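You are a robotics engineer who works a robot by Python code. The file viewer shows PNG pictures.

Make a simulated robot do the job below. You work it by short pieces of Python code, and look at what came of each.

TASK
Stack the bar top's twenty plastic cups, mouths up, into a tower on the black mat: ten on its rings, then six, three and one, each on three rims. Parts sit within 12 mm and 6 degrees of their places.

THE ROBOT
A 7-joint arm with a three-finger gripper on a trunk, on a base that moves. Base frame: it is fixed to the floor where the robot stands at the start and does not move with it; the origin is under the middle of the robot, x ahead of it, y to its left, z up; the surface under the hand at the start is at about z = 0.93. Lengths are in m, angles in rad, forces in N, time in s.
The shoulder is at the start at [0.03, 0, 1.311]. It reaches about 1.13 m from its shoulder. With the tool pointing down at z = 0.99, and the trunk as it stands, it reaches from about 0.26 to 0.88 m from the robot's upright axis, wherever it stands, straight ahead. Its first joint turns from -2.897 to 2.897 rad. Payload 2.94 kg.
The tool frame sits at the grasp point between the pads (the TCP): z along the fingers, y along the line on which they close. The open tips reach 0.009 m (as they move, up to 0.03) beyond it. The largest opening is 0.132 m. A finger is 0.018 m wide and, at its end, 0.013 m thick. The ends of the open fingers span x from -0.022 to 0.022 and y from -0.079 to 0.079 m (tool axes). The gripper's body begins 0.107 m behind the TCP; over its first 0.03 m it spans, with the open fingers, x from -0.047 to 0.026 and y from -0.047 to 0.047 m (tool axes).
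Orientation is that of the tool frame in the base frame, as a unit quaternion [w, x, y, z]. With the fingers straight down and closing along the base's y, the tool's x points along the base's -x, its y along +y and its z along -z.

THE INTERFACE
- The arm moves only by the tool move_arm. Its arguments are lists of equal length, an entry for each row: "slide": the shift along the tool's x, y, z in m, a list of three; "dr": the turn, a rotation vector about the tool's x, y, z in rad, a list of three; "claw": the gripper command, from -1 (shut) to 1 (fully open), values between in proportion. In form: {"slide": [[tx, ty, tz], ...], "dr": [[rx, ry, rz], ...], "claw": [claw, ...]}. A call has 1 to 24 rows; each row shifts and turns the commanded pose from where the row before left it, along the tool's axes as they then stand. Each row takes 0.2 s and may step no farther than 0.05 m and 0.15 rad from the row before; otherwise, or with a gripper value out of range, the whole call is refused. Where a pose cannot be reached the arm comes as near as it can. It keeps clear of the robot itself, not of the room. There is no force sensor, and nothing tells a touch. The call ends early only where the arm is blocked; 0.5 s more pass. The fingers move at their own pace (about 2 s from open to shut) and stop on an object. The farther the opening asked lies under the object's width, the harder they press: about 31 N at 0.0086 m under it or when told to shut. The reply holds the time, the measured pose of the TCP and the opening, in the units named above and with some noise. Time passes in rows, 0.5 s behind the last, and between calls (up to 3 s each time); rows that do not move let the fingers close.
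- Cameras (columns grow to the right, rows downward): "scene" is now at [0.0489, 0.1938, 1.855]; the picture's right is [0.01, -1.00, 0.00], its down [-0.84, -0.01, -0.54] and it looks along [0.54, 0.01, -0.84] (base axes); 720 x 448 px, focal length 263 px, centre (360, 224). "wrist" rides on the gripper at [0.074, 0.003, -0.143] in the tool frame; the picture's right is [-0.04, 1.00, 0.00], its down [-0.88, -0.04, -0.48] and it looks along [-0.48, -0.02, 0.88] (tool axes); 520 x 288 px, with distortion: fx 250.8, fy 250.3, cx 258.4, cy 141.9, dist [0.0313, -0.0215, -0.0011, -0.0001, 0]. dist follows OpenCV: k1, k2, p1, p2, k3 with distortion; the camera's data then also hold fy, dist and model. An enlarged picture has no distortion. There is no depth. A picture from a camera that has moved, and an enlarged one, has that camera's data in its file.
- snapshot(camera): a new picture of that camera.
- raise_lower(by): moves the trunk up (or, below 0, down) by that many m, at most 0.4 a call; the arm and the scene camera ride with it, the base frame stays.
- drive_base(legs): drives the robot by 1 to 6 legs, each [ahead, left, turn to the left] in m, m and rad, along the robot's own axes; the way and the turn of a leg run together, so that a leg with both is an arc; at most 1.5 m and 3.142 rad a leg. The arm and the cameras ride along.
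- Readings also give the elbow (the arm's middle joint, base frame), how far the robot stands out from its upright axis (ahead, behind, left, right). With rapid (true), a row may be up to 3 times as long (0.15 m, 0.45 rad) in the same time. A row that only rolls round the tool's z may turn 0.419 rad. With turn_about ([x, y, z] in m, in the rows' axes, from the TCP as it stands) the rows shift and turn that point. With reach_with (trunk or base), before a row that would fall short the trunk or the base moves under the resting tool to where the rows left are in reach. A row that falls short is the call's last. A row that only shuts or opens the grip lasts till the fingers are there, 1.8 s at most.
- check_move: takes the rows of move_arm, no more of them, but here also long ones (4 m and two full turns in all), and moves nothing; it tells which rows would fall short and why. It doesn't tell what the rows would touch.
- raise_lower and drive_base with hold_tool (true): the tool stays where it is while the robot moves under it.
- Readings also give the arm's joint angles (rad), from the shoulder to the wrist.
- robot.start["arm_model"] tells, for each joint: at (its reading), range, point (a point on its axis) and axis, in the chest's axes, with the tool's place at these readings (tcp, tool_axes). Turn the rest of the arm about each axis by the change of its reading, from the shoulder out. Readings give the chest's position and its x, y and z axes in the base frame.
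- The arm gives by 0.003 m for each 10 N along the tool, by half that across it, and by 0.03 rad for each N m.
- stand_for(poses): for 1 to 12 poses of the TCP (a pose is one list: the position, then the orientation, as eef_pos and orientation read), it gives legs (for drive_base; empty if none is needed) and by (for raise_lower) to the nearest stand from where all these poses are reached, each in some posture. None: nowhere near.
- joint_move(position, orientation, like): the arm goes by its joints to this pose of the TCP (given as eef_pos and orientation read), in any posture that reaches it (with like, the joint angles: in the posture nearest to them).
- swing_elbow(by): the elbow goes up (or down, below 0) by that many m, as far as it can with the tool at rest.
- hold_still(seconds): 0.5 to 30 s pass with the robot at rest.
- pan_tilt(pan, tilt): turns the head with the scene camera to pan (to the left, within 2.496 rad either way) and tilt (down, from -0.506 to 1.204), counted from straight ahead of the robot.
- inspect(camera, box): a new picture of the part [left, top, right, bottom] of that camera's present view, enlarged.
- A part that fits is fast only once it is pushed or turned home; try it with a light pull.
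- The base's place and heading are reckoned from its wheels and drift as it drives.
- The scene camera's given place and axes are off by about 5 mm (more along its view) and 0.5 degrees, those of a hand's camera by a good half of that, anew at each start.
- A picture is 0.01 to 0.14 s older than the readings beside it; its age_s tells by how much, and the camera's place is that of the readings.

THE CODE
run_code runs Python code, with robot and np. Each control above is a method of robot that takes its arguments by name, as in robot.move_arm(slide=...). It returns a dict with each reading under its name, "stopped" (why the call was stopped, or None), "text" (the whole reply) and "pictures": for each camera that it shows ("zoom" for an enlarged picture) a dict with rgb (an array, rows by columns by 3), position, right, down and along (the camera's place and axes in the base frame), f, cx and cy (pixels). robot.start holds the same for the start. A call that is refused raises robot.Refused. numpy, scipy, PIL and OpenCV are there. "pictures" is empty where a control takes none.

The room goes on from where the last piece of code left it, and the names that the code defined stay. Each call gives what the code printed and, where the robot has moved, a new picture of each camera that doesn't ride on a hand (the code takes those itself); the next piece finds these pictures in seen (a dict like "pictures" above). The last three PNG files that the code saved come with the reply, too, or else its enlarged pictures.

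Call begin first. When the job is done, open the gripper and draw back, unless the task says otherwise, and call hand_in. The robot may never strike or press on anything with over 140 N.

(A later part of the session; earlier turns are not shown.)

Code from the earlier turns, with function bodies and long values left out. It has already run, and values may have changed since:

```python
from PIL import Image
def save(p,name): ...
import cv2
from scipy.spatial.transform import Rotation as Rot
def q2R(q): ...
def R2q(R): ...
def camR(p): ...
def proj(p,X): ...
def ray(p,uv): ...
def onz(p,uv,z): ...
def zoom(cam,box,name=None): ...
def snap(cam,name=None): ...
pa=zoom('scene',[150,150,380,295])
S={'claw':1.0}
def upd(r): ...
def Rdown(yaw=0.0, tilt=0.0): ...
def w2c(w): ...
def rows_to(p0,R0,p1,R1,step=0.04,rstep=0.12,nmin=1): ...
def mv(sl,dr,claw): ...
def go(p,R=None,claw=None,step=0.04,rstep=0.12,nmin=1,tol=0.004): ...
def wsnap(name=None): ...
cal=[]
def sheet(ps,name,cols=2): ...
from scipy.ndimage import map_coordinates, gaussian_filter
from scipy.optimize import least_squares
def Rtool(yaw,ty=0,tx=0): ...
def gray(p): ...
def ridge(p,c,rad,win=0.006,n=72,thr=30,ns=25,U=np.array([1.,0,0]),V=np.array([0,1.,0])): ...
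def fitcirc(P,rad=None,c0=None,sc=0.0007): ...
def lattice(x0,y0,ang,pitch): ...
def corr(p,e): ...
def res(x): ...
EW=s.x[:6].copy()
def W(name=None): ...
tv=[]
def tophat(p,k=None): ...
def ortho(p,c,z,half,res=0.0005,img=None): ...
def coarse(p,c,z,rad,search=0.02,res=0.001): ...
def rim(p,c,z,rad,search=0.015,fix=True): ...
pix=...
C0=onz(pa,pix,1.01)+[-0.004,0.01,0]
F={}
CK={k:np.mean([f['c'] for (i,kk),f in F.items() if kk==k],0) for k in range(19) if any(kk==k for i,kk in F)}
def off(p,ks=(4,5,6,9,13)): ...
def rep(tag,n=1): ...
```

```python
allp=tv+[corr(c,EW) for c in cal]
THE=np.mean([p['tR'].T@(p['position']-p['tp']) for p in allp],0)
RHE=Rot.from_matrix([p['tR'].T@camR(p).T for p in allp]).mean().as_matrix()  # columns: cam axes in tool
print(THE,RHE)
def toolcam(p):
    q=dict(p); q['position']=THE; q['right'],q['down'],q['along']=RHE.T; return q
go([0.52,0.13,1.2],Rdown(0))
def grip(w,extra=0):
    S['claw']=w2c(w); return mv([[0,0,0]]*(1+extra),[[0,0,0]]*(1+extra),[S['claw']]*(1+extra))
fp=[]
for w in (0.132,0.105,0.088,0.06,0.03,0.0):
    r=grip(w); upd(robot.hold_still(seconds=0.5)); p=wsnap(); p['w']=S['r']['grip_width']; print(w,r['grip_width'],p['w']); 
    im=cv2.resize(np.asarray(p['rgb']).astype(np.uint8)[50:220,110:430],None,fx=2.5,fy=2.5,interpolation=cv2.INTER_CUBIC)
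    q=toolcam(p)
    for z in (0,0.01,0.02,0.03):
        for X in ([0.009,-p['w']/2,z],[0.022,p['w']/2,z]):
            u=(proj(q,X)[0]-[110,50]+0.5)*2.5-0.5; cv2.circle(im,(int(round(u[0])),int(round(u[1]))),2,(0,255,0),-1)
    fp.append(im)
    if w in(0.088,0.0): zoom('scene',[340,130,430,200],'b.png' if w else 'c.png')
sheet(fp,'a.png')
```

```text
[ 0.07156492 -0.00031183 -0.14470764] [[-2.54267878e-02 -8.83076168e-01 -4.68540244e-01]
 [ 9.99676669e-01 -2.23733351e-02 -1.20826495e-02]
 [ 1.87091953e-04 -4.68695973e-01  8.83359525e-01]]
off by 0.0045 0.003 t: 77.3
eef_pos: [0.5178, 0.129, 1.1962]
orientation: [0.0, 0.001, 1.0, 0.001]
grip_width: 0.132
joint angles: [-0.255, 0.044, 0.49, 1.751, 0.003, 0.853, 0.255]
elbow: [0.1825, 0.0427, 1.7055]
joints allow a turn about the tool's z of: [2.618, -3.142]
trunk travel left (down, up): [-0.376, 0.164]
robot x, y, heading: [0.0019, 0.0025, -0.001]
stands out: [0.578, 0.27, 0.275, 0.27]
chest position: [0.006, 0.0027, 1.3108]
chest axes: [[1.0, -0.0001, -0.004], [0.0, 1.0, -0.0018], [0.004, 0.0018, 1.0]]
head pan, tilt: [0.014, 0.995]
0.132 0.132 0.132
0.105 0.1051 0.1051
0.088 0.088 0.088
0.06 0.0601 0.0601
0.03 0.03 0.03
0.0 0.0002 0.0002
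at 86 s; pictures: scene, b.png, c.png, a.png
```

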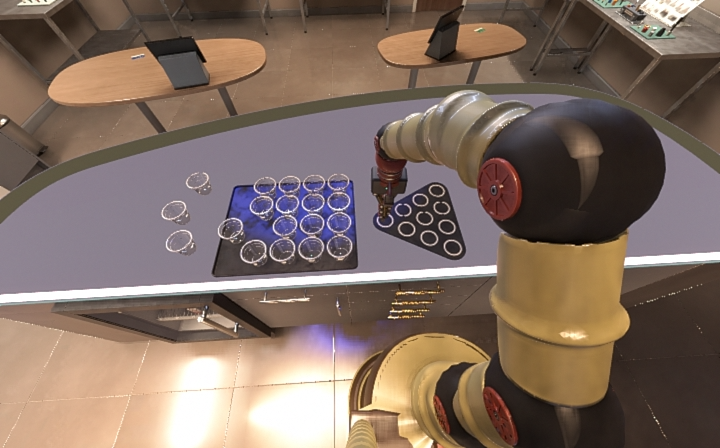

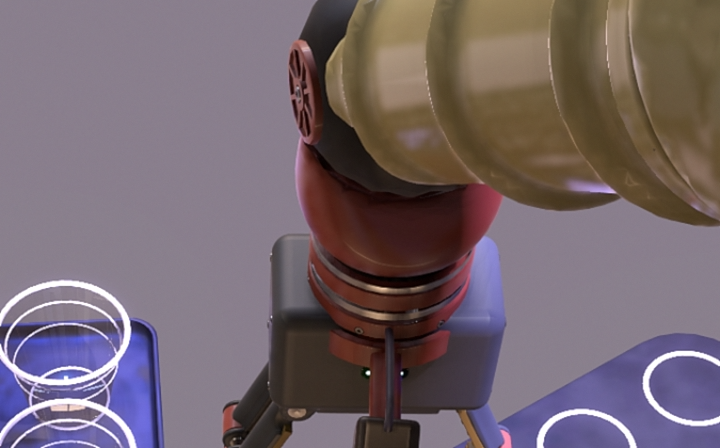

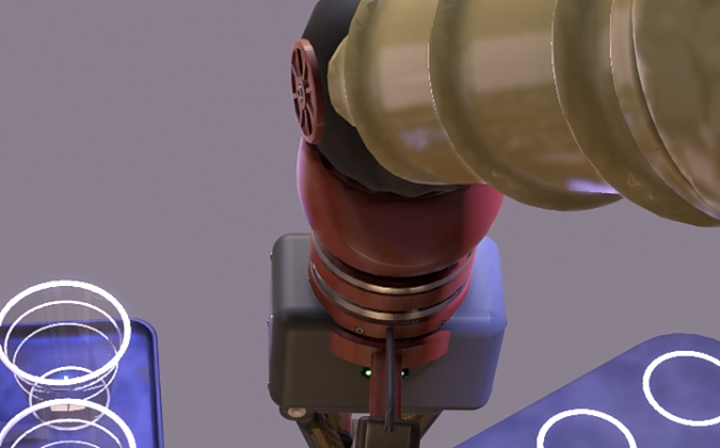

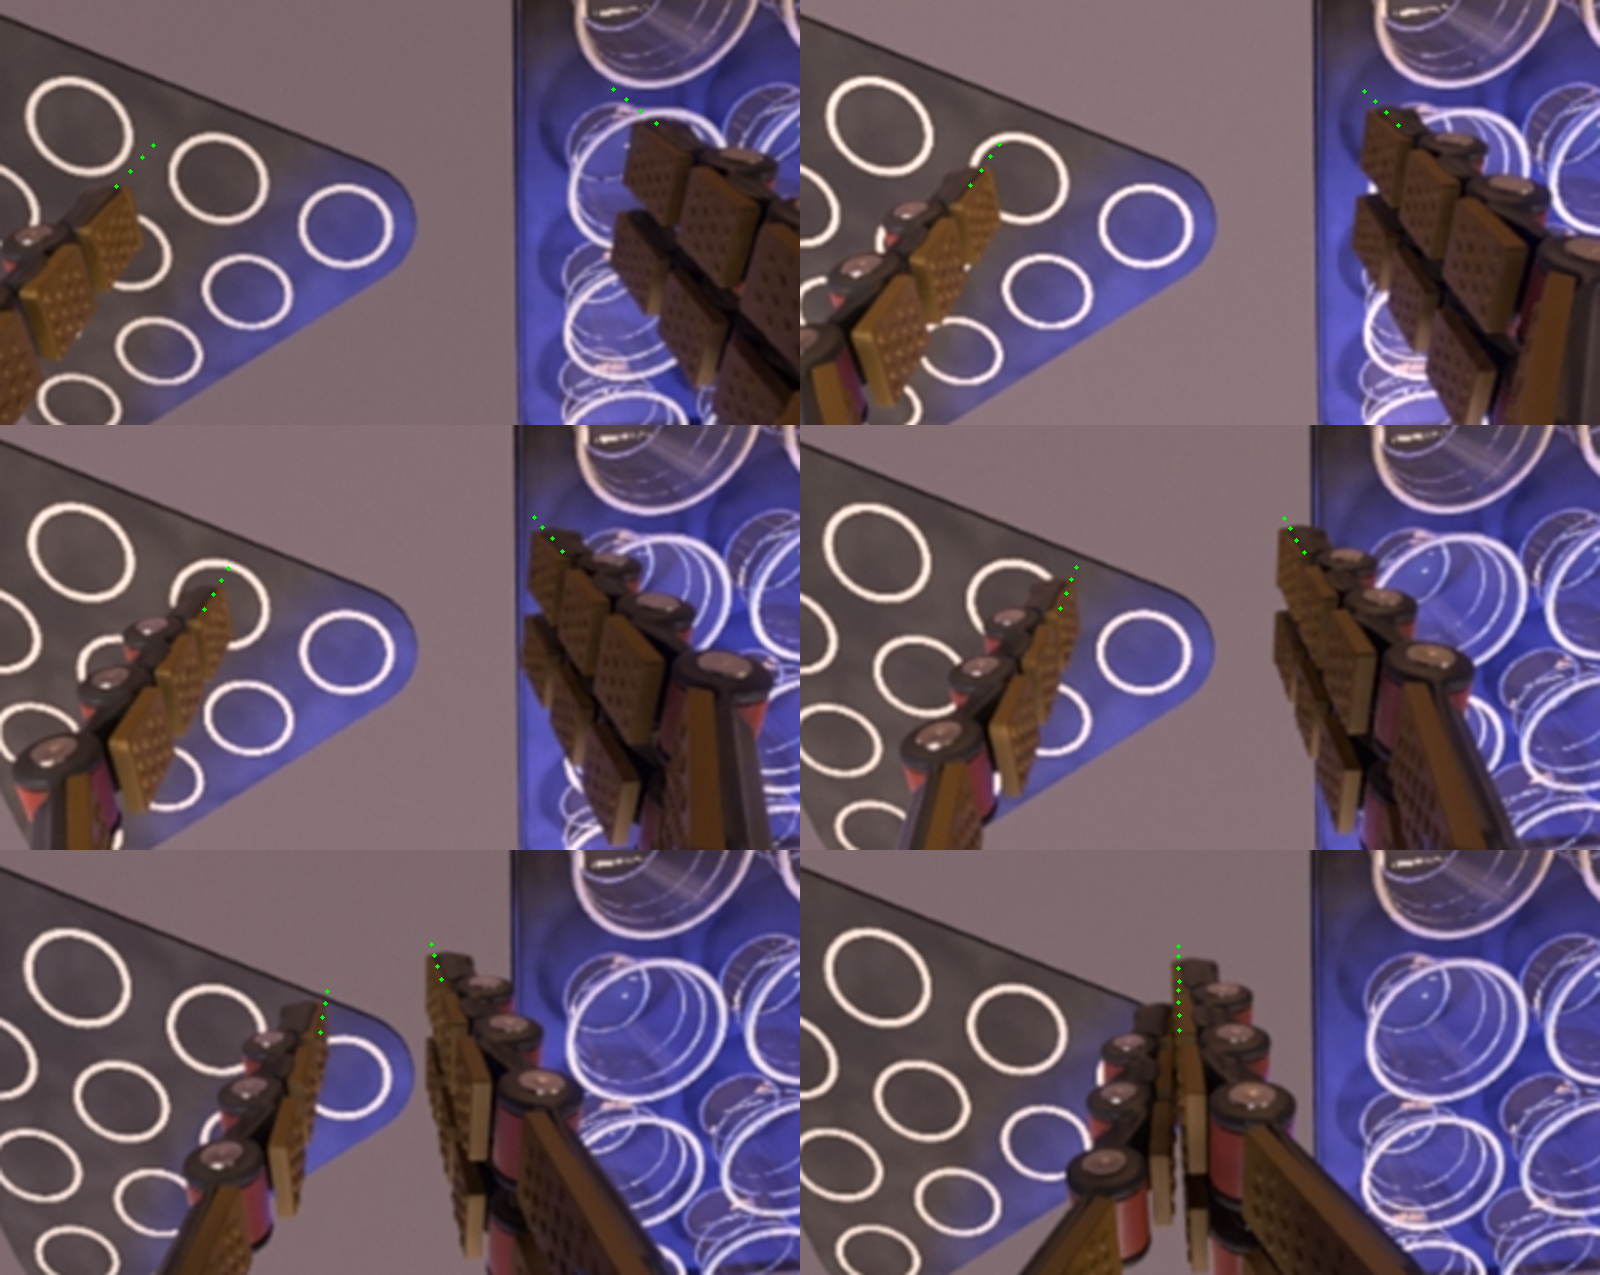

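```python
RR=0.0432; RO=0.0452
def look(name=None,settle=True):
    if settle: upd(robot.hold_still(seconds=0.5))
    p=corr(wsnap(name),EW)
    Rc=camR(p).T@RHE.T
    Rt=Rot.from_matrix([Rc,p['tR']]).mean().as_matrix(); tp=0.5*(p['tp']+p['position']-Rt@THE)
    p['tp']=tp; p['tR']=Rt; p['position']=tp+Rt@THE; p['right'],p['down'],p['along']=(Rt@RHE).T
    S['p']=tp.copy(); S['R']=Rt.copy(); return p
def basis(n):
    n=n/np.linalg.norm(n); U=np.cross([0,1.,0],n); U/=np.linalg.norm(U); return U,np.cross(n,U),n
def cres(p,uv,c,n,rad):
    v=ray(p,uv); o=np.asarray(p['position']); P=o+v*(((c-o)@n)/(v@n))[:,None]; return np.linalg.norm(P-c,axis=1)-rad
def circ3(p,c0,rad=RR,search=0.012,dz=(0,),tilt=False,win=0.004,thr=20):
    best=max((coarse(p,c0,c0[2]+d,rad,search) for d in dz),key=lambda t:t[1]); c=best[0]; n=np.array([0,0,1.])
    for it in range(3):
        U,V,n=basis(n); uv=ridge(p,c,rad,win=win,thr=thr,n=120,U=U,V=V)
        if len(uv)<20: return None
        sc=lambda x: np.linalg.norm(np.asarray(p['position'])-c)/np.linalg.norm(np.asarray(p['position'])-x[:3])
        if tilt and it>0:
            s=least_squares(lambda x:cres(p,uv,x[:3],basis(np.r_[x[3:],1])[2],rad)*sc(x),[*c,n[0],n[1]],loss='cauchy',f_scale=0.0004,x_scale=[.001,.001,.001,.02,.02]); n=basis(np.r_[s.x[3:],1])[2]
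        else: s=least_squares(lambda x:cres(p,uv,x,n,rad)*sc(x),c,loss='cauchy',f_scale=0.0004,x_scale=0.001)
        c=s.x[:3]
    inl=np.abs(s.fun)<0.0008
    return dict(c=c,nrm=n,n=int(inl.sum()),e=float(np.median(np.abs(s.fun))),uv=uv[inl],rad=rad,t=p['tR'].T@(c-p['tp']) if 'tp' in p else None)
def fs(f): return 'None' if f is None else f"c={f['c'].round(4)} n={f['n']} e={f['e']*1000:.2f} tool={(f['t']*1000).round(1) if f['t'] is not None else ''} nrm={f['nrm'][:2].round(3)}"
def draw(p,fits,name=None,k=2):
    im=cv2.resize(np.asarray(p['rgb']).astype(np.uint8),None,fx=k,fy=k,interpolation=cv2.INTER_CUBIC)
    for f,col in zip(fits,[(0,255,0),(255,0,0),(0,255,255),(255,255,0),(255,0,255)]*6):
        if f is None: continue
        U,V,n=basis(f.get('nrm',np.array([0,0,1.]))); a=np.linspace(0,2*np.pi,48,endpoint=False)
        for u in proj(p,f['c']+f['rad']*(np.outer(np.cos(a),U)+np.outer(np.sin(a),V))):
            u=(u+0.5)*k-0.5
            if np.abs(u).max()<5000: cv2.circle(im,(int(round(u[0])),int(round(u[1]))),1,col,-1)
    if name: Image.fromarray(im).save(name)
    return im
def clearance(c,yaw,others,w=0.101):
    R=Rdown(yaw); m=1
    for o in others:
        t=R.T@np.r_[np.array(o[:2])-c[:2],0]
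        for hx,y0,y1 in((0.009,-w/2-0.014,-w/2),(0.022,w/2,w/2+0.014)):
            m=min(m,np.hypot(max(abs(t[0])-hx,0),max(y0-t[1],t[1]-y1,0))-RO)
    return m
def bestyaw(c,others,pref=0.0,lim=(-1.7,1.9),cap=0.014):
    ys=np.arange(lim[0],lim[1],0.02); sc=[min(clearance(c,y,others),cap)-0.0015*abs(y-pref) for y in ys]; y=ys[int(np.argmax(sc))]; return float(y),clearance(c,y,others)
def rel(d,step=0.04,nmin=1,R=None):
    return go(S['p']+np.array(d,float),R,step=step,nmin=nmin,tol=0.008)
CUPS={k:CK.get(k,np.r_[(C0[k]+[0.008,-0.002,0])[:2],1.005]).copy() for k in range(19)}
for k in (0,1,4,5): print(k,bestyaw(CUPS[k],[v for j,v in CUPS.items() if j!=k]))
y,cl=bestyaw(CUPS[0],[v for j,v in CUPS.items() if j!=0])
grip(0.102)
go([*CUPS[0][:2],1.12],Rdown(y),tol=0.008); go([*CUPS[0][:2],1.055],Rdown(y),tol=0.008)
p=look(); f=circ3(p,CUPS[0],dz=(-0.004,0,0.004)); print(fs(f)); print(fs(circ3(p,CUPS[0],tilt=True))); draw(p,[f],'a.png')
pz=zoom('wrist',[150,40,370,200],'b.png')
```

```text
0 (1.0000000000000024, np.float64(0.012416974179799256))
1 (0.9800000000000024, np.float64(0.013967573767828707))
4 (0.8800000000000023, np.float64(0.006087088414678046))
5 (0.8800000000000023, np.float64(0.006566054776024309))
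c=[0.4996 0.2812 1.0039] n=115 e=0.10 tool=[-2.2  2.1 48.7] nrm=[0. 0.]
c=[0.4997 0.2812 1.0041] n=115 e=0.11 tool=[-2.2  2.  48.4] nrm=[0.009 0.004]
at 92 s; pictures: scene, a.png, b.png
```

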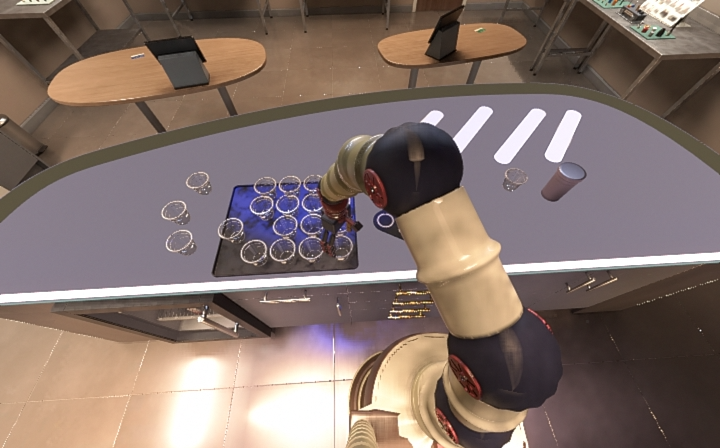

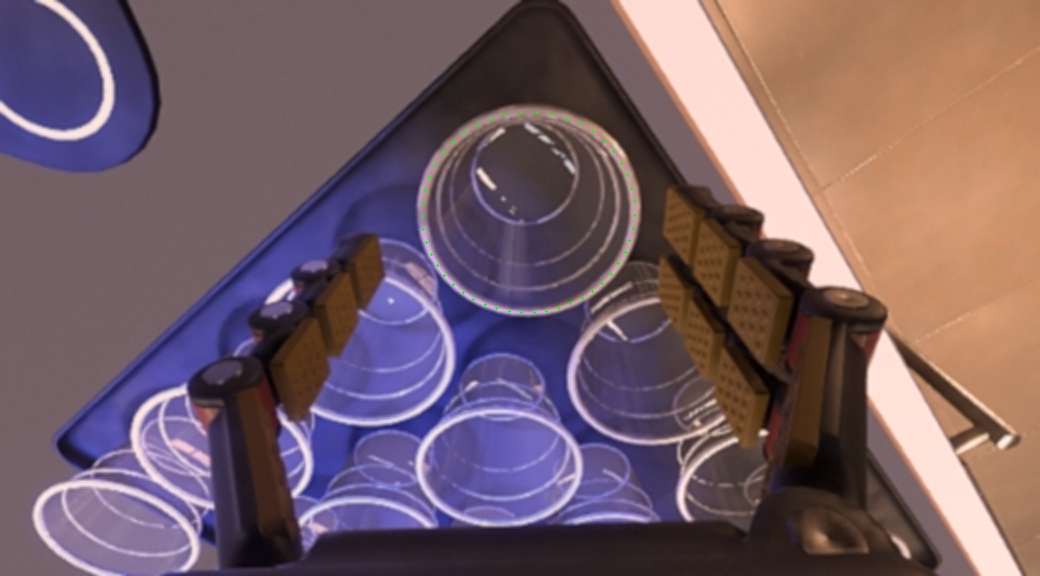

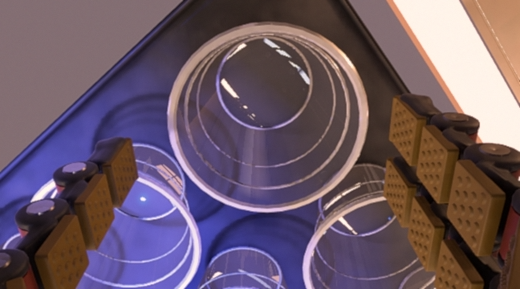

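```python
def cprof(p,c,rads,n=90):
    a=np.linspace(0,2*np.pi,n,endpoint=False); g=gray(p); out=[]
    for r_ in rads:
        uv=proj(p,c+r_*np.c_[np.cos(a),np.sin(a),0*a]); out.append(np.median(map_coordinates(g,[uv[:,1],uv[:,0]],order=1)))
    return np.array(out)
rads=np.arange(0.039,0.048,0.0005); print(np.c_[rads*1000,cprof(p,f['c'],rads)].round(1).T)
best=[]
for h in np.arange(0.058,0.08,0.001):
    for rb in np.arange(0.024,0.032,0.00025):
        a=np.linspace(0,2*np.pi,90); uv=proj(p,f['c']+[0,0,-h]+rb*np.c_[np.cos(a),np.sin(a),0*a]); best.append((np.minimum(map_coordinates(tophat(p),[uv[:,1],uv[:,0]],order=1),50).mean(),h,rb))
print(np.array(sorted(best)[::-1][:5]).round(4))
def to_tool(f,t,step=0.02):
    # move so that point f['c'] comes to tool coordinates t
    return rel(f['c']-(S['p']+S['R']@np.array(t)),step=step)
to_tool(f,[0,0,0.032]); p=look(); f=circ3(p,f['c']); print(fs(f))
to_tool(f,[0,0,0.012],step=0.01); p=look(); f=circ3(p,f['c']); print(fs(f)); draw(p,[f],'a.png')
```

```text
[[ 39.   39.5  40.   40.5  41.   41.5  42.   42.5  43.   43.5  44.   44.5
   45.   45.5  46.   46.5  47.   47.5]
 [ 71.1  74.6  81.3  91.9 104.6 119.7 141.3 154.2 161.2 159.8 157.1 138.6
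  107.2  80.6  61.3  50.6  46.2  46.8]]
[[3.77603e+01 7.00000e-02 2.73000e-02]
 [3.73894e+01 7.00000e-02 2.75000e-02]
 [3.73792e+01 7.10000e-02 2.73000e-02]
 [3.73459e+01 7.10000e-02 2.75000e-02]
 [3.72788e+01 6.90000e-02 2.73000e-02]]
c=[0.4994 0.2822 1.003 ] n=109 e=0.17 tool=[-0.1 -0.8 33.6] nrm=[0. 0.]
c=[0.4997 0.2825 1.0032] n=104 e=0.16 tool=[-1.1  0.2 12.3] nrm=[0. 0.]
at 95 s; pictures: scene, a.png
```

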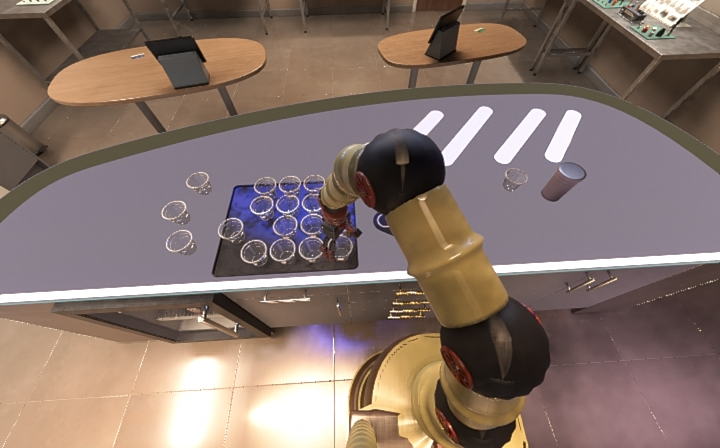

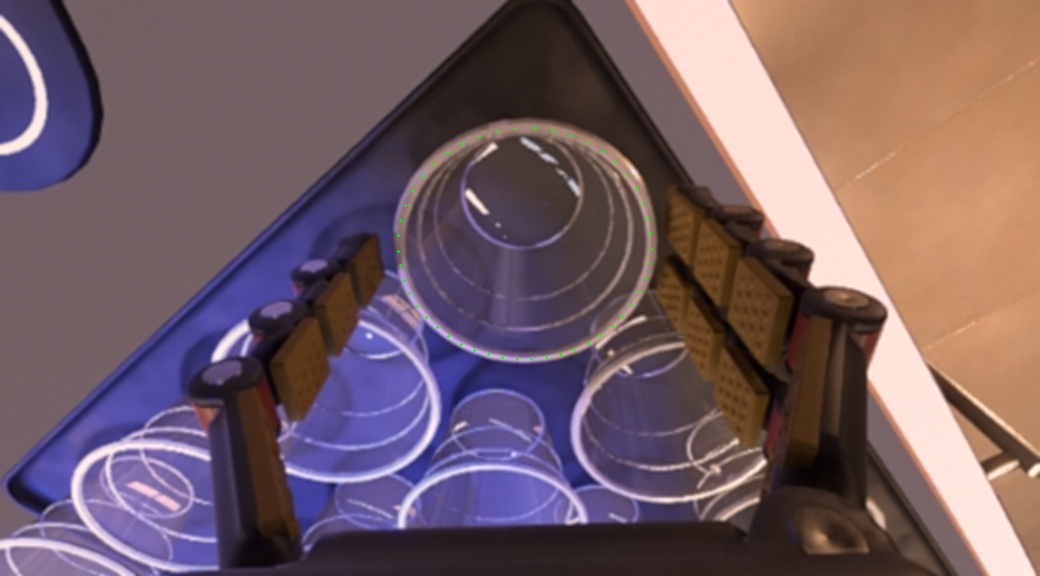

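```python
def zcam(pz,p):
    # enlarged wrist picture with the pose of p
    q=dict(pz); q['position']=p['position']; q['right'],q['down'],q['along']=p['right'],p['down'],p['along']; q['tp']=p['tp']; q['tR']=p['tR']; return q
w=S['r']['grip_width']
for nm,box,sg in(('a.png',[120,105,240,195],-1),('b.png',[310,85,420,195],1)):
    pz=zoom('wrist',box); q=toolcam(pz); k=2
    im=cv2.resize(np.clip(np.asarray(pz['rgb'])*1.5,0,255).astype(np.uint8),None,fx=k,fy=k,interpolation=cv2.INTER_CUBIC)
    for z in (-0.02,-0.01,0,0.01,0.02,0.03):
        for x in ((-0.009,0,0.009) if sg<0 else(-0.022,-0.004,0.004,0.022)):
            u=(proj(q,[x,sg*w/2,z])[0]+0.5)*k-0.5; cv2.circle(im,(int(round(u[0])),int(round(u[1]))),3,(0,255,0) if z else (255,0,0),-1)
    Image.fromarray(im).save(nm); print(im.shape,{k:v for k,v in pz.items() if k!='rgb'})
    if sg<0: qa=q
    else: qb=q
```

```text
(578, 1040, 3) {'position': array([0.4578, 0.2206, 1.1575]), 'right': array([-0.8184,  0.5746,  0.0077]), 'down': array([0.5078, 0.7169, 0.4776]), 'along': array([ 0.2689,  0.3948, -0.8786]), 'f': 804.9, 'cx': 509.7, 'cy': 118.3, 'age_s': 0.016}
(578, 1040, 3) {'position': array([0.4578, 0.2206, 1.1575]), 'right': array([-0.8184,  0.5746,  0.0077]), 'down': array([0.5078, 0.7169, 0.4776]), 'along': array([ 0.2689,  0.3948, -0.8786]), 'f': 659.0, 'cx': -18.0, 'cy': 149.2, 'age_s': 0.016}
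at 95 s; pictures: a.png, b.png
```

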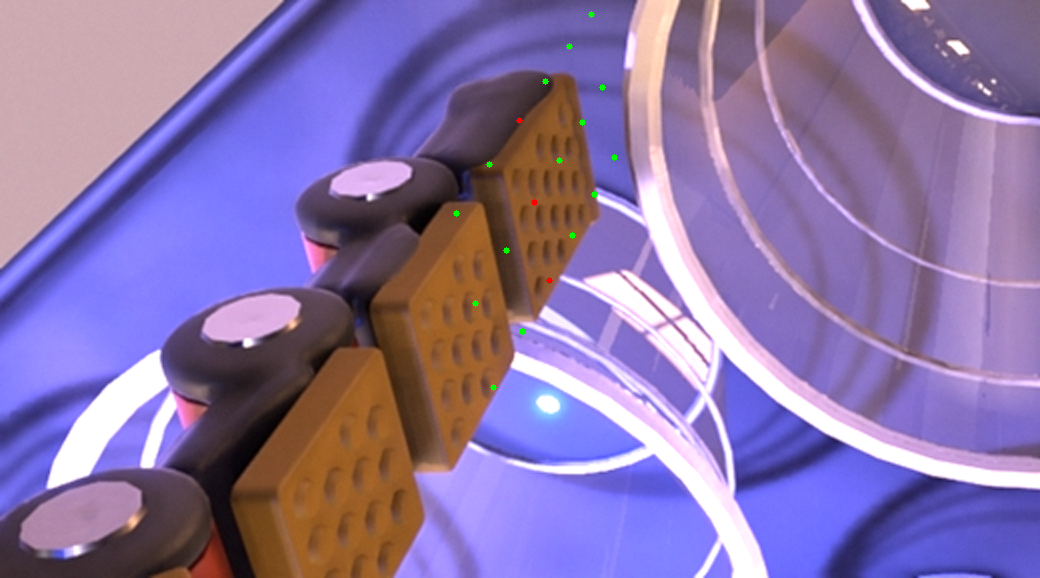

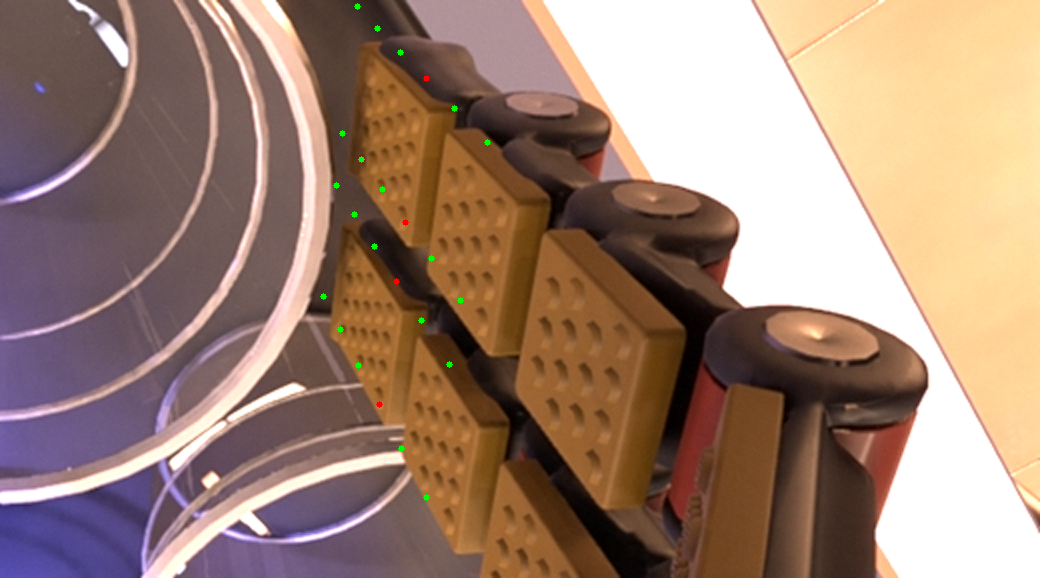

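```python
def ony(q,uv,y):
    v=ray(q,(np.array(uv,float)+0.5)/2-0.5); o=q['position']; return o+v*((y-o[1])/v[:,1])[:,None]
print(w)
print((ony(qa,[[570,77],[598,216],[500,172],[535,319],[471,204],[515,360],[399,314],[449,469]],-w/2)*1000).round(1))
print((ony(qb,[[361,47],[351,170],[432,111],[408,245],[344,228],[331,340],[408,312],[386,424]],w/2)*1000).round(1))
```

```text
0.1021
[[  6.  -51.   18.4]
 [-11.9 -51.   20.1]
 [  7.1 -51.   -7.7]
 [-10.1 -51.   -6. ]
 [  8.  -51.  -16.2]
 [-10.3 -51.  -13.3]
 [  7.8 -51.1 -35.2]
 [ -8.9 -51.  -32.8]]
[[ 17.7  51.   25.9]
 [  0.9  51.   23.8]
 [ 19.3  51.   -3.5]
 [  1.9  51.1  -2.2]
 [ -7.9  51.   23.8]
 [-25.9  51.   23.6]
 [ -5.4  51.   -5.4]
 [-22.7  51.   -3.7]]
at 95 s; pictures: none, as the robot has not moved
```

```python
TG=np.array([-0.0025,-0.0007,0.010])
to_tool(f,TG); p=look(); f=circ3(p,f['c']); print(fs(f))
r=grip(0.0865); p=look(); print(S['r']['grip_width']); f=circ3(p,f['c'],tilt=True); print(fs(f))
rel([0,0,0.02],step=0.01); p=look(); print(S['r']['grip_width']); f=circ3(p,S['p']+S['R']@f['t'],tilt=True); print(fs(f)); draw(p,[f],'a.png')
```

```text
c=[0.4993 0.2826 1.0028] n=100 e=0.20 tool=[-3.  -0.8 10.6] nrm=[0. 0.]
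0.0884
c=[0.5009 0.2834 0.9971] n=106 e=0.18 tool=[-4.4 -1.6 16.1] nrm=[-0.029 -0.092]
0.0884
c=[0.5012 0.2833 1.0165] n=105 e=0.15 tool=[-4.5 -1.5 16.1] nrm=[-0.035 -0.086]
at 99 s; pictures: scene, a.png
```

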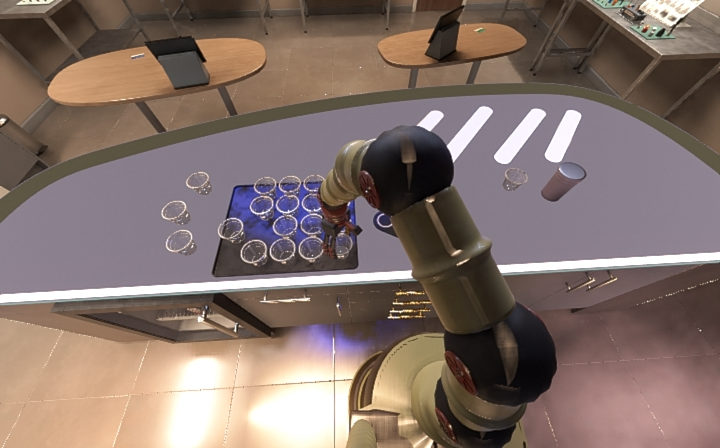

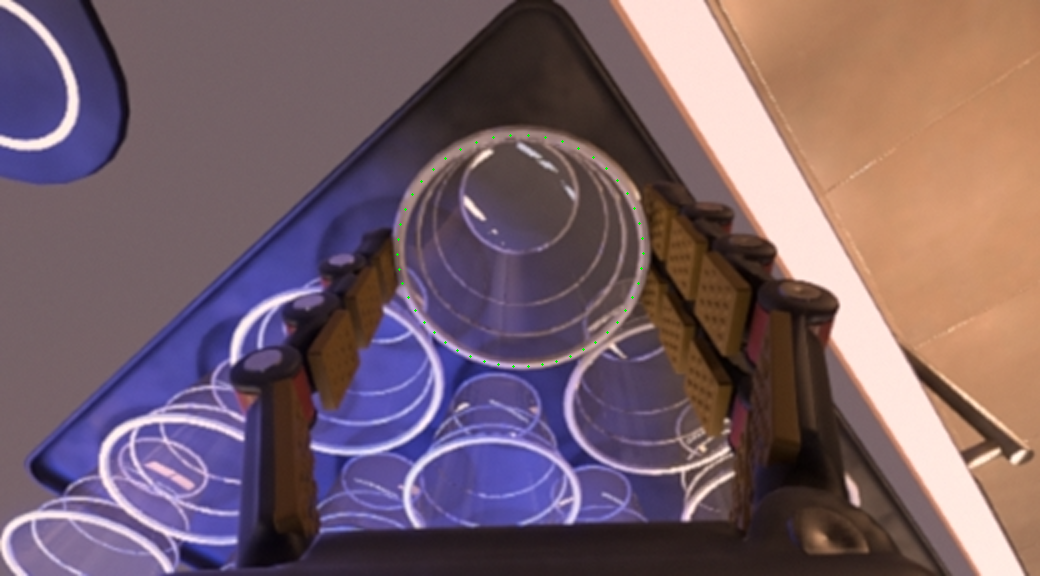

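```python
pz=zcam(zoom('wrist',[150,45,370,200]),p); print(pz['f'],pz['cx'],pz['cy'])
tophat(pz,21)
f0=circ3(pz,f['c']); f1=circ3(pz,f['c'],tilt=True); print(fs(f0)); print(fs(f1))
for ff in (f0,f1):
    fb=circ3(pz,ff['c']-[0,0,0.07],rad=0.0274,search=0.01,win=0.002,thr=15); print('base',fs(fb))
draw(pz,[f0,fb],'a.png')
uv=ridge(pz,f0['c'],RR,win=0.004,thr=15,n=36); P=onz(pz,uv,f0['c'][2])-f0['c']; T=P@S['R']
print(np.c_[np.degrees(np.arctan2(T[:,1],T[:,0])),np.linalg.norm(P,axis=1)*1000].round(1).T)
```

```text
468.3 256.9 180.2
c=[0.5004 0.2831 1.0208] n=79 e=0.42 tool=[-3.9 -0.8 11.8] nrm=[0. 0.]
c=[0.5012 0.2836 1.0162] n=99 e=0.17 tool=[-4.7 -1.3 16.5] nrm=[-0.048 -0.091]
base c=[0.501  0.2842 0.9469] n=89 e=0.14 tool=[-5.1 -1.3 85.7] nrm=[0. 0.]
base c=[0.501  0.2842 0.9469] n=89 e=0.14 tool=[-5.1 -1.3 85.7] nrm=[0. 0.]
[[-122.6 -132.6 -142.6 -152.6 -162.6 -172.6  177.4  167.4  157.4  147.4
   127.4  117.4  107.4   97.4   87.4   77.4   67.4   57.4   47.4   37.4
    27.4   17.4    7.4   -2.6  -12.6  -22.6  -32.6  -42.6  -52.6  -62.6
   -72.6  -82.6  -92.6 -102.6 -112.6]
 [  42.8   42.9   43.2   43.4   43.5   43.6   43.6   43.6   43.5   43.4
    42.8   42.2   41.4   41.4   41.4   41.4   41.8   44.7   42.8   43.2
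    43.5   43.4   43.9   43.7   40.    43.7   43.7   43.6   43.4   42.7
    42.2   41.    40.9   43.2   42.7]]
at 99 s; pictures: a.png
```

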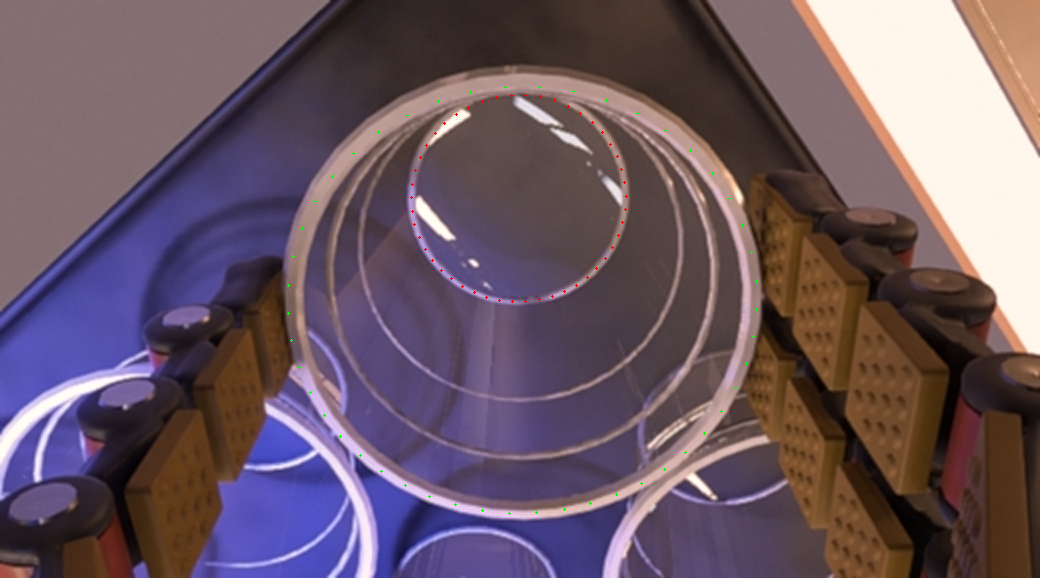

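```python
BOX=[150,45,370,200]
def zlook(p=None,box=BOX):
    p=look() if p is None else p
    pz=zcam(zoom('wrist',box),p); tophat(pz,21); return pz
def ell(pz,c):
    uv=ridge(pz,c,RR,win=0.004,thr=15,n=120); T=(onz(pz,uv,c[2])-c)@pz['tR']
    s=least_squares(lambda x:(np.hypot((T[:,0]-x[0])/x[2],(T[:,1]-x[1])/x[3])-1)*RR,[0,0,RR,RR],loss='cauchy',f_scale=0.0003); return (s.x*1000).round(2)
rel([0,0,-0.0195],step=0.005)
pz1=zlook(); c=S['p']+S['R']@[-0.003,-0.001,0.011]
print('held',ell(pz1,c),fs(circ3(pz1,c-[0,0,0.07],rad=0.0274,search=0.01,win=0.002,thr=15)),S['r']['grip_width'])
grip(0.102); pz2=zlook(); c=S['p']+S['R']@[-0.003,-0.001,0.011]
print('free',ell(pz2,c),fs(circ3(pz2,c-[0,0,0.07],rad=0.0274,search=0.01,win=0.002,thr=15)),S['r']['grip_width'])
print(fs(circ3(pz2,c,tilt=True)),fs(circ3(pz2,c)))
sheet([draw(pz1,[]),draw(pz2,[])],'a.png',1)
```

```text
held [-0.3  -0.18 43.67 41.7 ] c=[0.4994 0.2838 0.9284] n=85 e=0.15 tool=[-4.8 -1.2 84.8] nrm=[0. 0.] 0.0884
free [-0.65  0.07 43.85 42.83] c=[0.4987 0.2827 0.9316] n=84 e=0.06 tool=[-3.4 -1.2 80.9] nrm=[0. 0.] 0.102
c=[0.4992 0.2828 1.0002] n=102 e=0.16 tool=[-3.7 -1.1 12.3] nrm=[-0.019 -0.05 ] c=[0.4986 0.2825 1.0027] n=88 e=0.29 tool=[-3.1 -0.7  9.9] nrm=[0. 0.]
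at 102 s; pictures: scene, a.png
```

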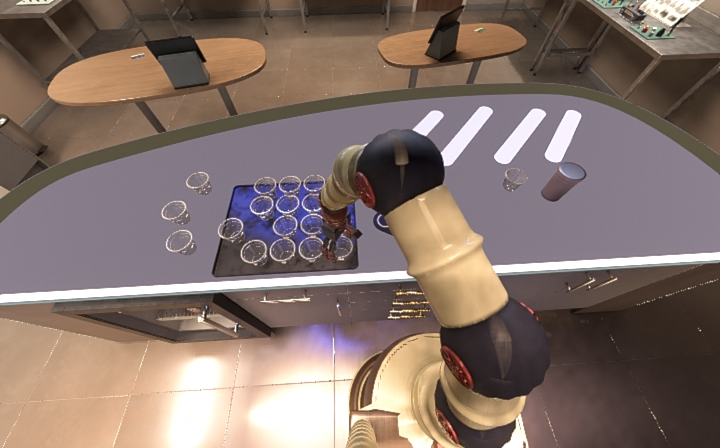

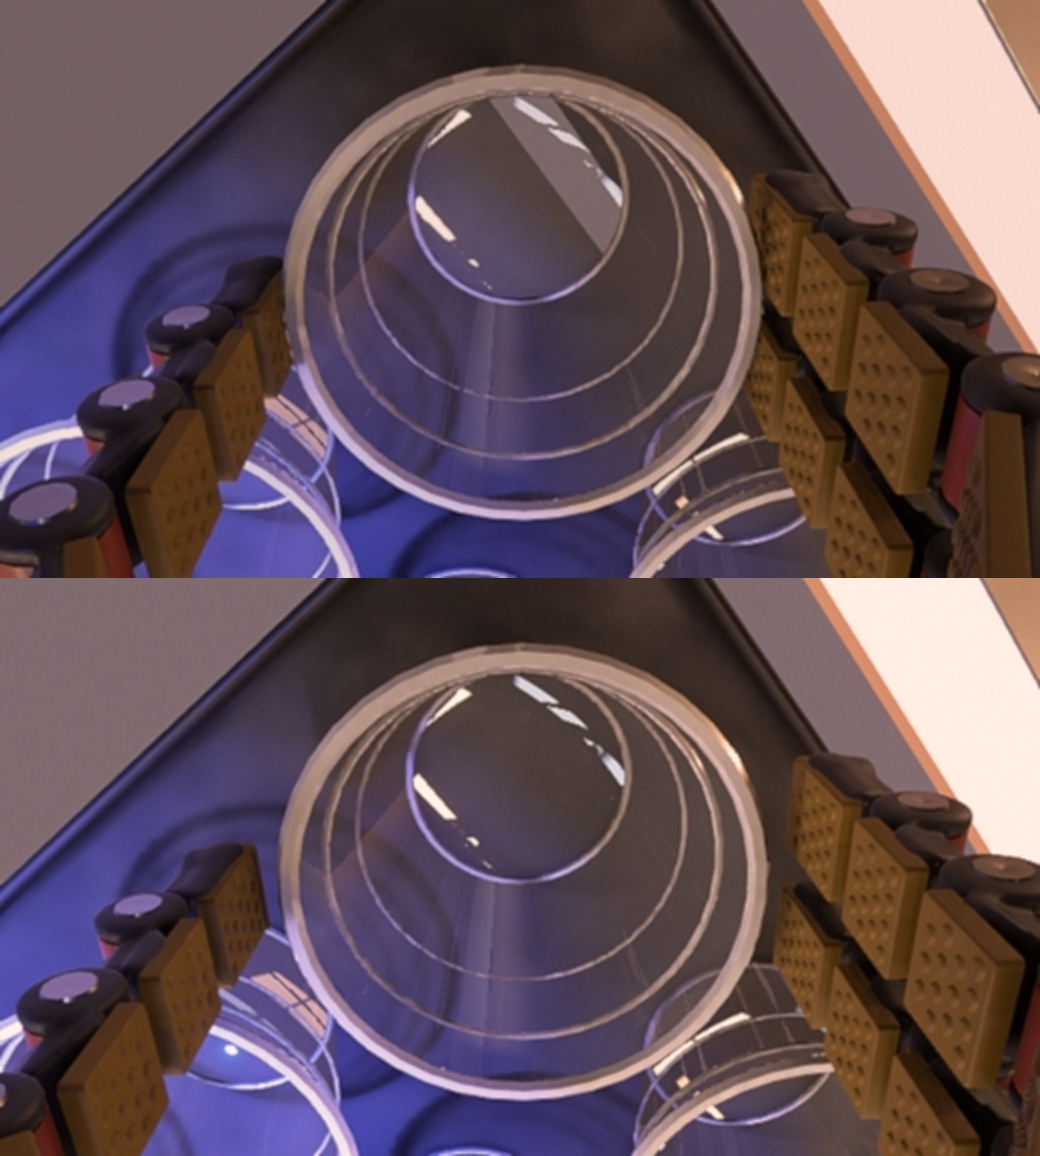

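```python
RB=0.0274; HB=0.0703
def cupfit(p,c0,squash=False,search=0.012,dz=(0,)):
    # rigid model: lip circle + foot circle; optional squash along the tool's y
    f=circ3(p,c0,search=search,dz=dz)
    if f is None: return None
    c=f['c']; n=np.array([0,0,1.]); sq=1.0; Y=p['tR'][:,1]
    cb=coarse(p,c,c[2]-HB,RB,0.008)[0]; n=(c-cb)/np.linalg.norm(c-cb)
    def rs(uv,c,n,rad,sq):
        v=ray(p,uv); o=p['position']; P=o+v*(((c-o)@n)/(v@n))[:,None]-c; P=P+np.outer(P@Y,Y)*(1/sq-1)
        return (np.linalg.norm(P,axis=1)-rad)*0.2/np.linalg.norm(c-o)
    for it in range(3):
        U,V,n=basis(n); u1=ridge(p,c,RR,win=0.004,thr=15,n=120,U=U,V=V); u2=ridge(p,c-HB*n,RB,win=0.0025,thr=12,n=90,U=U,V=V)
        if len(u2)<15 or len(u1)<20: return f
        def fun(x):
            n=basis(np.r_[x[3:5],1])[2]; sq=x[5] if squash else 1.0
            return np.r_[rs(u1,x[:3],n,RR,sq),rs(u2,x[:3]-HB*n,n,RB,sq),(x[5]-0.99)*0.01]
        s=least_squares(fun,[*c,n[0],n[1],0.99],loss='cauchy',f_scale=0.0003,x_scale=[.001,.001,.001,.02,.02,.02]); c=s.x[:3]; n=basis(np.r_[s.x[3:5],1])[2]
    inl=np.abs(s.fun)<0.0007
    return dict(c=c,nrm=n,n=int(inl[:len(u1)].sum()),nb=int(inl[len(u1):].sum()),e=float(np.median(np.abs(s.fun))),rad=RR,t=p['tR'].T@(c-p['tp']),foot=c-HB*n,sq=s.x[5])
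def dcup(f): return [f,dict(c=f['foot'],nrm=f['nrm'],rad=RB)] if f is not None and 'foot' in f else [f]
for q,sqh in((pz1,True),(pz2,True),(pz2,False)):
    g=cupfit(q,q['tp']+q['tR']@TG,sqh); print(fs(g),g['nb'],g['sq'])
rel([0,0,0.04],step=0.02); grip(0.028)
p=look(); f=cupfit(p,g['c']); print(fs(f))
TI=np.array([-0.0025,0.002,0.010])
to_tool(f,TI,step=0.01); p=look(); f=cupfit(p,f['c']); print(fs(f)); draw(p,dcup(f),'a.png')
```

```text
c=[0.4987 0.2818 1.0035] n=93 e=0.16 tool=[-2.7 -1.1  9.7] nrm=[ 0.004 -0.005] 64 0.9644648434032046
c=[0.4986 0.2819 1.0036] n=100 e=0.14 tool=[-2.6 -1.   8.9] nrm=[ 0.005 -0.004] 62 0.9810660724062623
c=[0.4986 0.2824 1.0028] n=81 e=0.21 tool=[-3.  -0.7  9.7] nrm=[ 0.001 -0.001] 62 0.99
c=[0.498  0.2816 1.0029] n=74 e=0.16 tool=[-2.2 -0.8 48.7] nrm=[ 0.002 -0.002]
c=[0.4976 0.2808 1.0039] n=75 e=0.16 tool=[-3.   1.1  9.6] nrm=[ 0.001 -0.004]
at 107 s; pictures: scene, a.png
```

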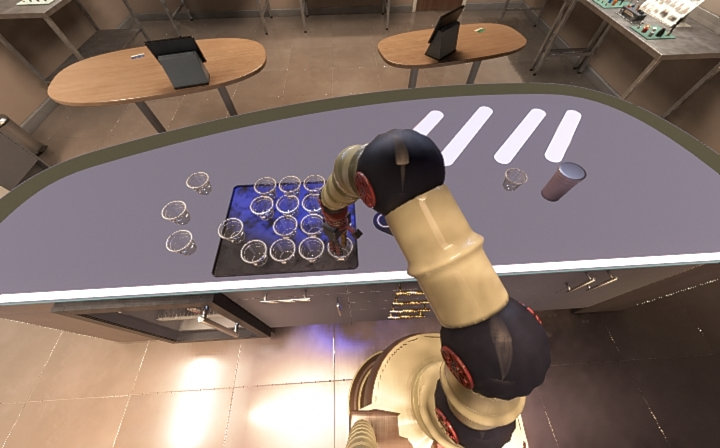

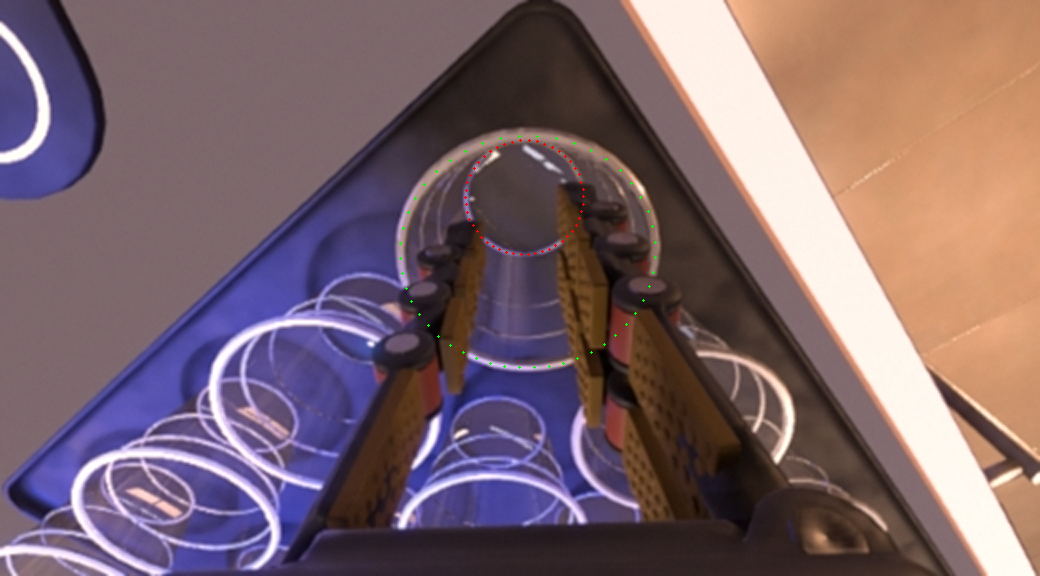

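```python
for w in (0.036,0.0395,0.043,0.0465,0.050):
    grip(w); p=look(); f=cupfit(p,f['c']); print(w,S['r']['grip_width'],fs(f))
    if w-S['r']['grip_width']>0.0008: break
draw(p,dcup(f),'a.png')
```

```text
0.036 0.0354 c=[0.4971 0.2811 1.0041] n=66 e=0.14 tool=[-2.8  1.8  9.7] nrm=[ 0.004 -0.006]
0.0395 0.0392 c=[0.4964 0.2825 1.0042] n=62 e=0.15 tool=[-2.7  2.9 10. ] nrm=[ 0.004 -0.004]
0.043 0.0433 c=[0.4955 0.2828 1.0043] n=55 e=0.14 tool=[-2.7  4.6  9.9] nrm=[ 0.005 -0.009]
0.0465 0.0461 c=[0.4948 0.2837 1.0042] n=55 e=0.16 tool=[-2.7  5.3 10. ] nrm=[ 0.006 -0.008]
0.05 0.0506 c=[0.4943 0.2841 1.0067] n=64 e=0.30 tool=[-1.8  6.3  6.8] nrm=[0.055 0.002]
at 113 s; pictures: scene, a.png
```

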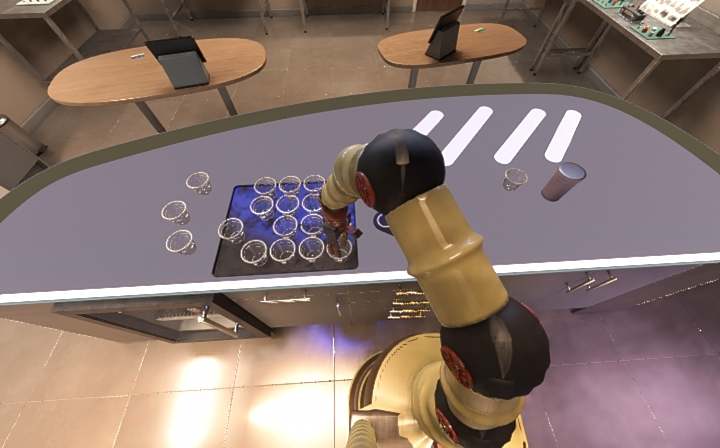

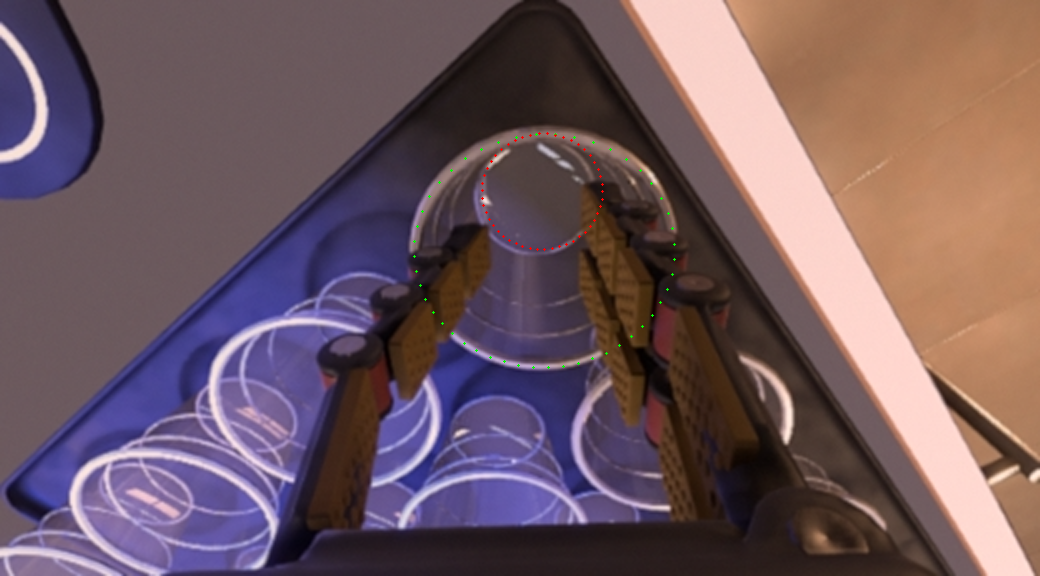

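```python
pz=zlook(); g=cupfit(pz,f['c']); print(fs(g))
rel([0,0,0.008],step=0.004); pz2=zlook(); g2=cupfit(pz2,g['c']+[0,0,0.004],dz=(-0.004,0,0.004)); print(fs(g2),S['r']['grip_width'])
robot.hold_still(seconds=5); pz3=zlook(); g3=cupfit(pz3,g2['c']); print(fs(g3))
sheet([draw(pz,dcup(g)),draw(pz3,dcup(g3))],'a.png',1)
```

```text
c=[0.4947 0.2848 1.0041] n=62 e=0.15 tool=[-2.7  6.2  9.5] nrm=[ 0.006 -0.007]
c=[0.4946 0.2842 1.01  ] n=66 e=0.11 tool=[-2.7  6.6 13. ] nrm=[ 0.059 -0.048] 0.0506
c=[0.4946 0.2842 1.0099] n=66 e=0.12 tool=[-2.6  6.5 12.9] nrm=[ 0.06  -0.049]
at 120 s; pictures: scene, a.png
```

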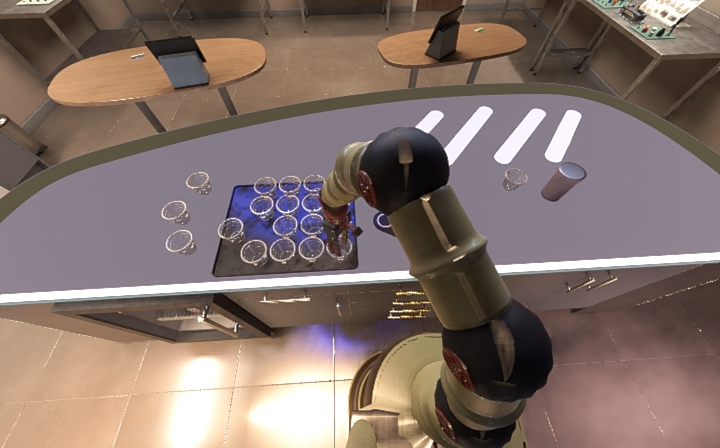

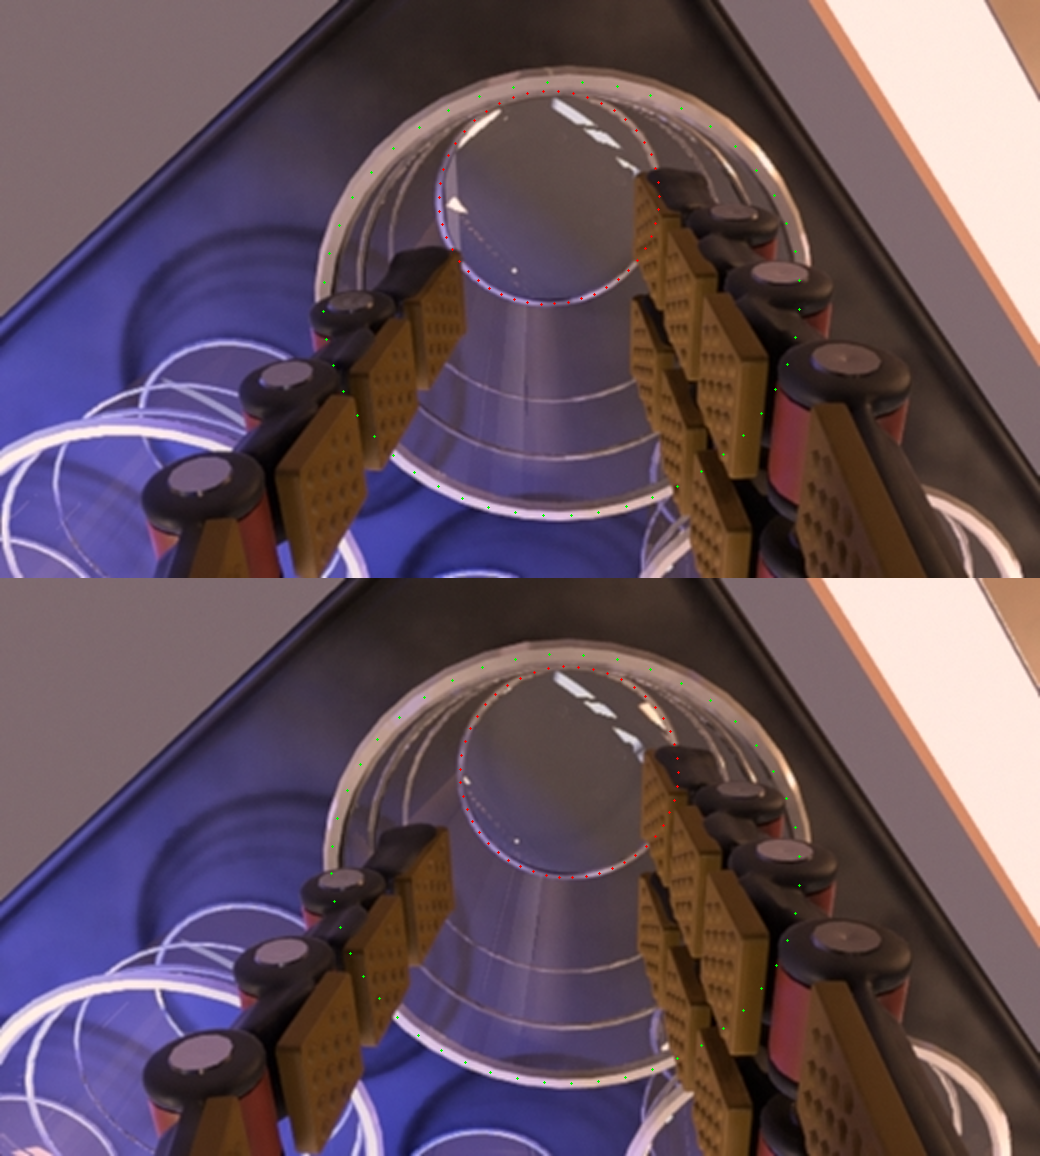

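```python
rel([0,0,-0.005],step=0.003); grip(0.028); rel([0,0,0.035],step=0.02)
p=look(); f=cupfit(p,g['c']); print(fs(f)); CUPS[0]=f['c']
WO=0.102; WG=0.0878
def settle_to(f,t,tol=0.0012,n=3,step=0.02,zm=False):
    for i in range(n):
        to_tool(f,t,step=step); p=look(); f=cupfit(p,f['c'],search=0.008)
        assert f is not None and f['n']>50,'lost rim'
        if np.abs(f['t']-t).max()<tol: break
    return p,f
def pick(k,yaw=None,pref=0.0,hover=True):
    others=[v for j,v in CUPS.items() if j!=k]
    if yaw is None: yaw,cl=bestyaw(CUPS[k],others,pref)
    cl=clearance(CUPS[k],yaw,others); assert cl>0.004,cl
    if abs(S['r']['grip_width']-WO)>0.002: grip(WO)
    R=Rdown(yaw)
    if hover:
        go([*CUPS[k][:2],max(S['p'][2],1.10)],R,tol=0.012); go([*CUPS[k][:2],1.06],R,tol=0.012)
    p=look(); f=cupfit(p,CUPS[k],search=0.025,dz=(-0.005,0,0.005)); assert f is not None and f['n']>60 and abs(f['c'][2]-1.003)<0.009,fs(f)
    p,f=settle_to(f,np.r_[TG[:2],0.034],tol=0.002,n=2)
    p,f=settle_to(f,TG,tol=0.0015,n=3,step=0.012)
    pre=f['t'].copy(); grip(WG); rel([0,0,0.012],step=0.006)
    p=look(); f=cupfit(p,S['p']+S['R']@TG,squash=True,search=0.006); w=S['r']['grip_width']
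    print('pick',k,'yaw %.2f clear %.1f'%(yaw,cl*1000),'pre',(pre*1000).round(1),'held',fs(f),'w',w)
    assert 0.0882<w<0.0905 and f['n']>50 and abs(f['t'][2]-TG[2])<0.005,'bad grasp'
    S['held']=f['t'].copy(); S['heldn']=S['R'].T@f['nrm']; del CUPS[k]
    return p,f
p,f=pick(0,yaw=1.0,hover=False); print(f['sq']); draw(p,dcup(f),'a.png')
```

```text
c=[0.4937 0.2848 1.0049] n=75 e=0.13 tool=[-3.1  6.9 49.7] nrm=[-0.003 -0.003]
pick 0 yaw 1.00 clear 12.6 pre [-2.2 -1.3 10.8] held c=[0.4944 0.2839 1.0132] n=105 e=0.16 tool=[-1.7 -1.4 11. ] nrm=[ 0.003 -0.004] w 0.0891
0.970556518615768
at 131 s; pictures: scene, a.png
```

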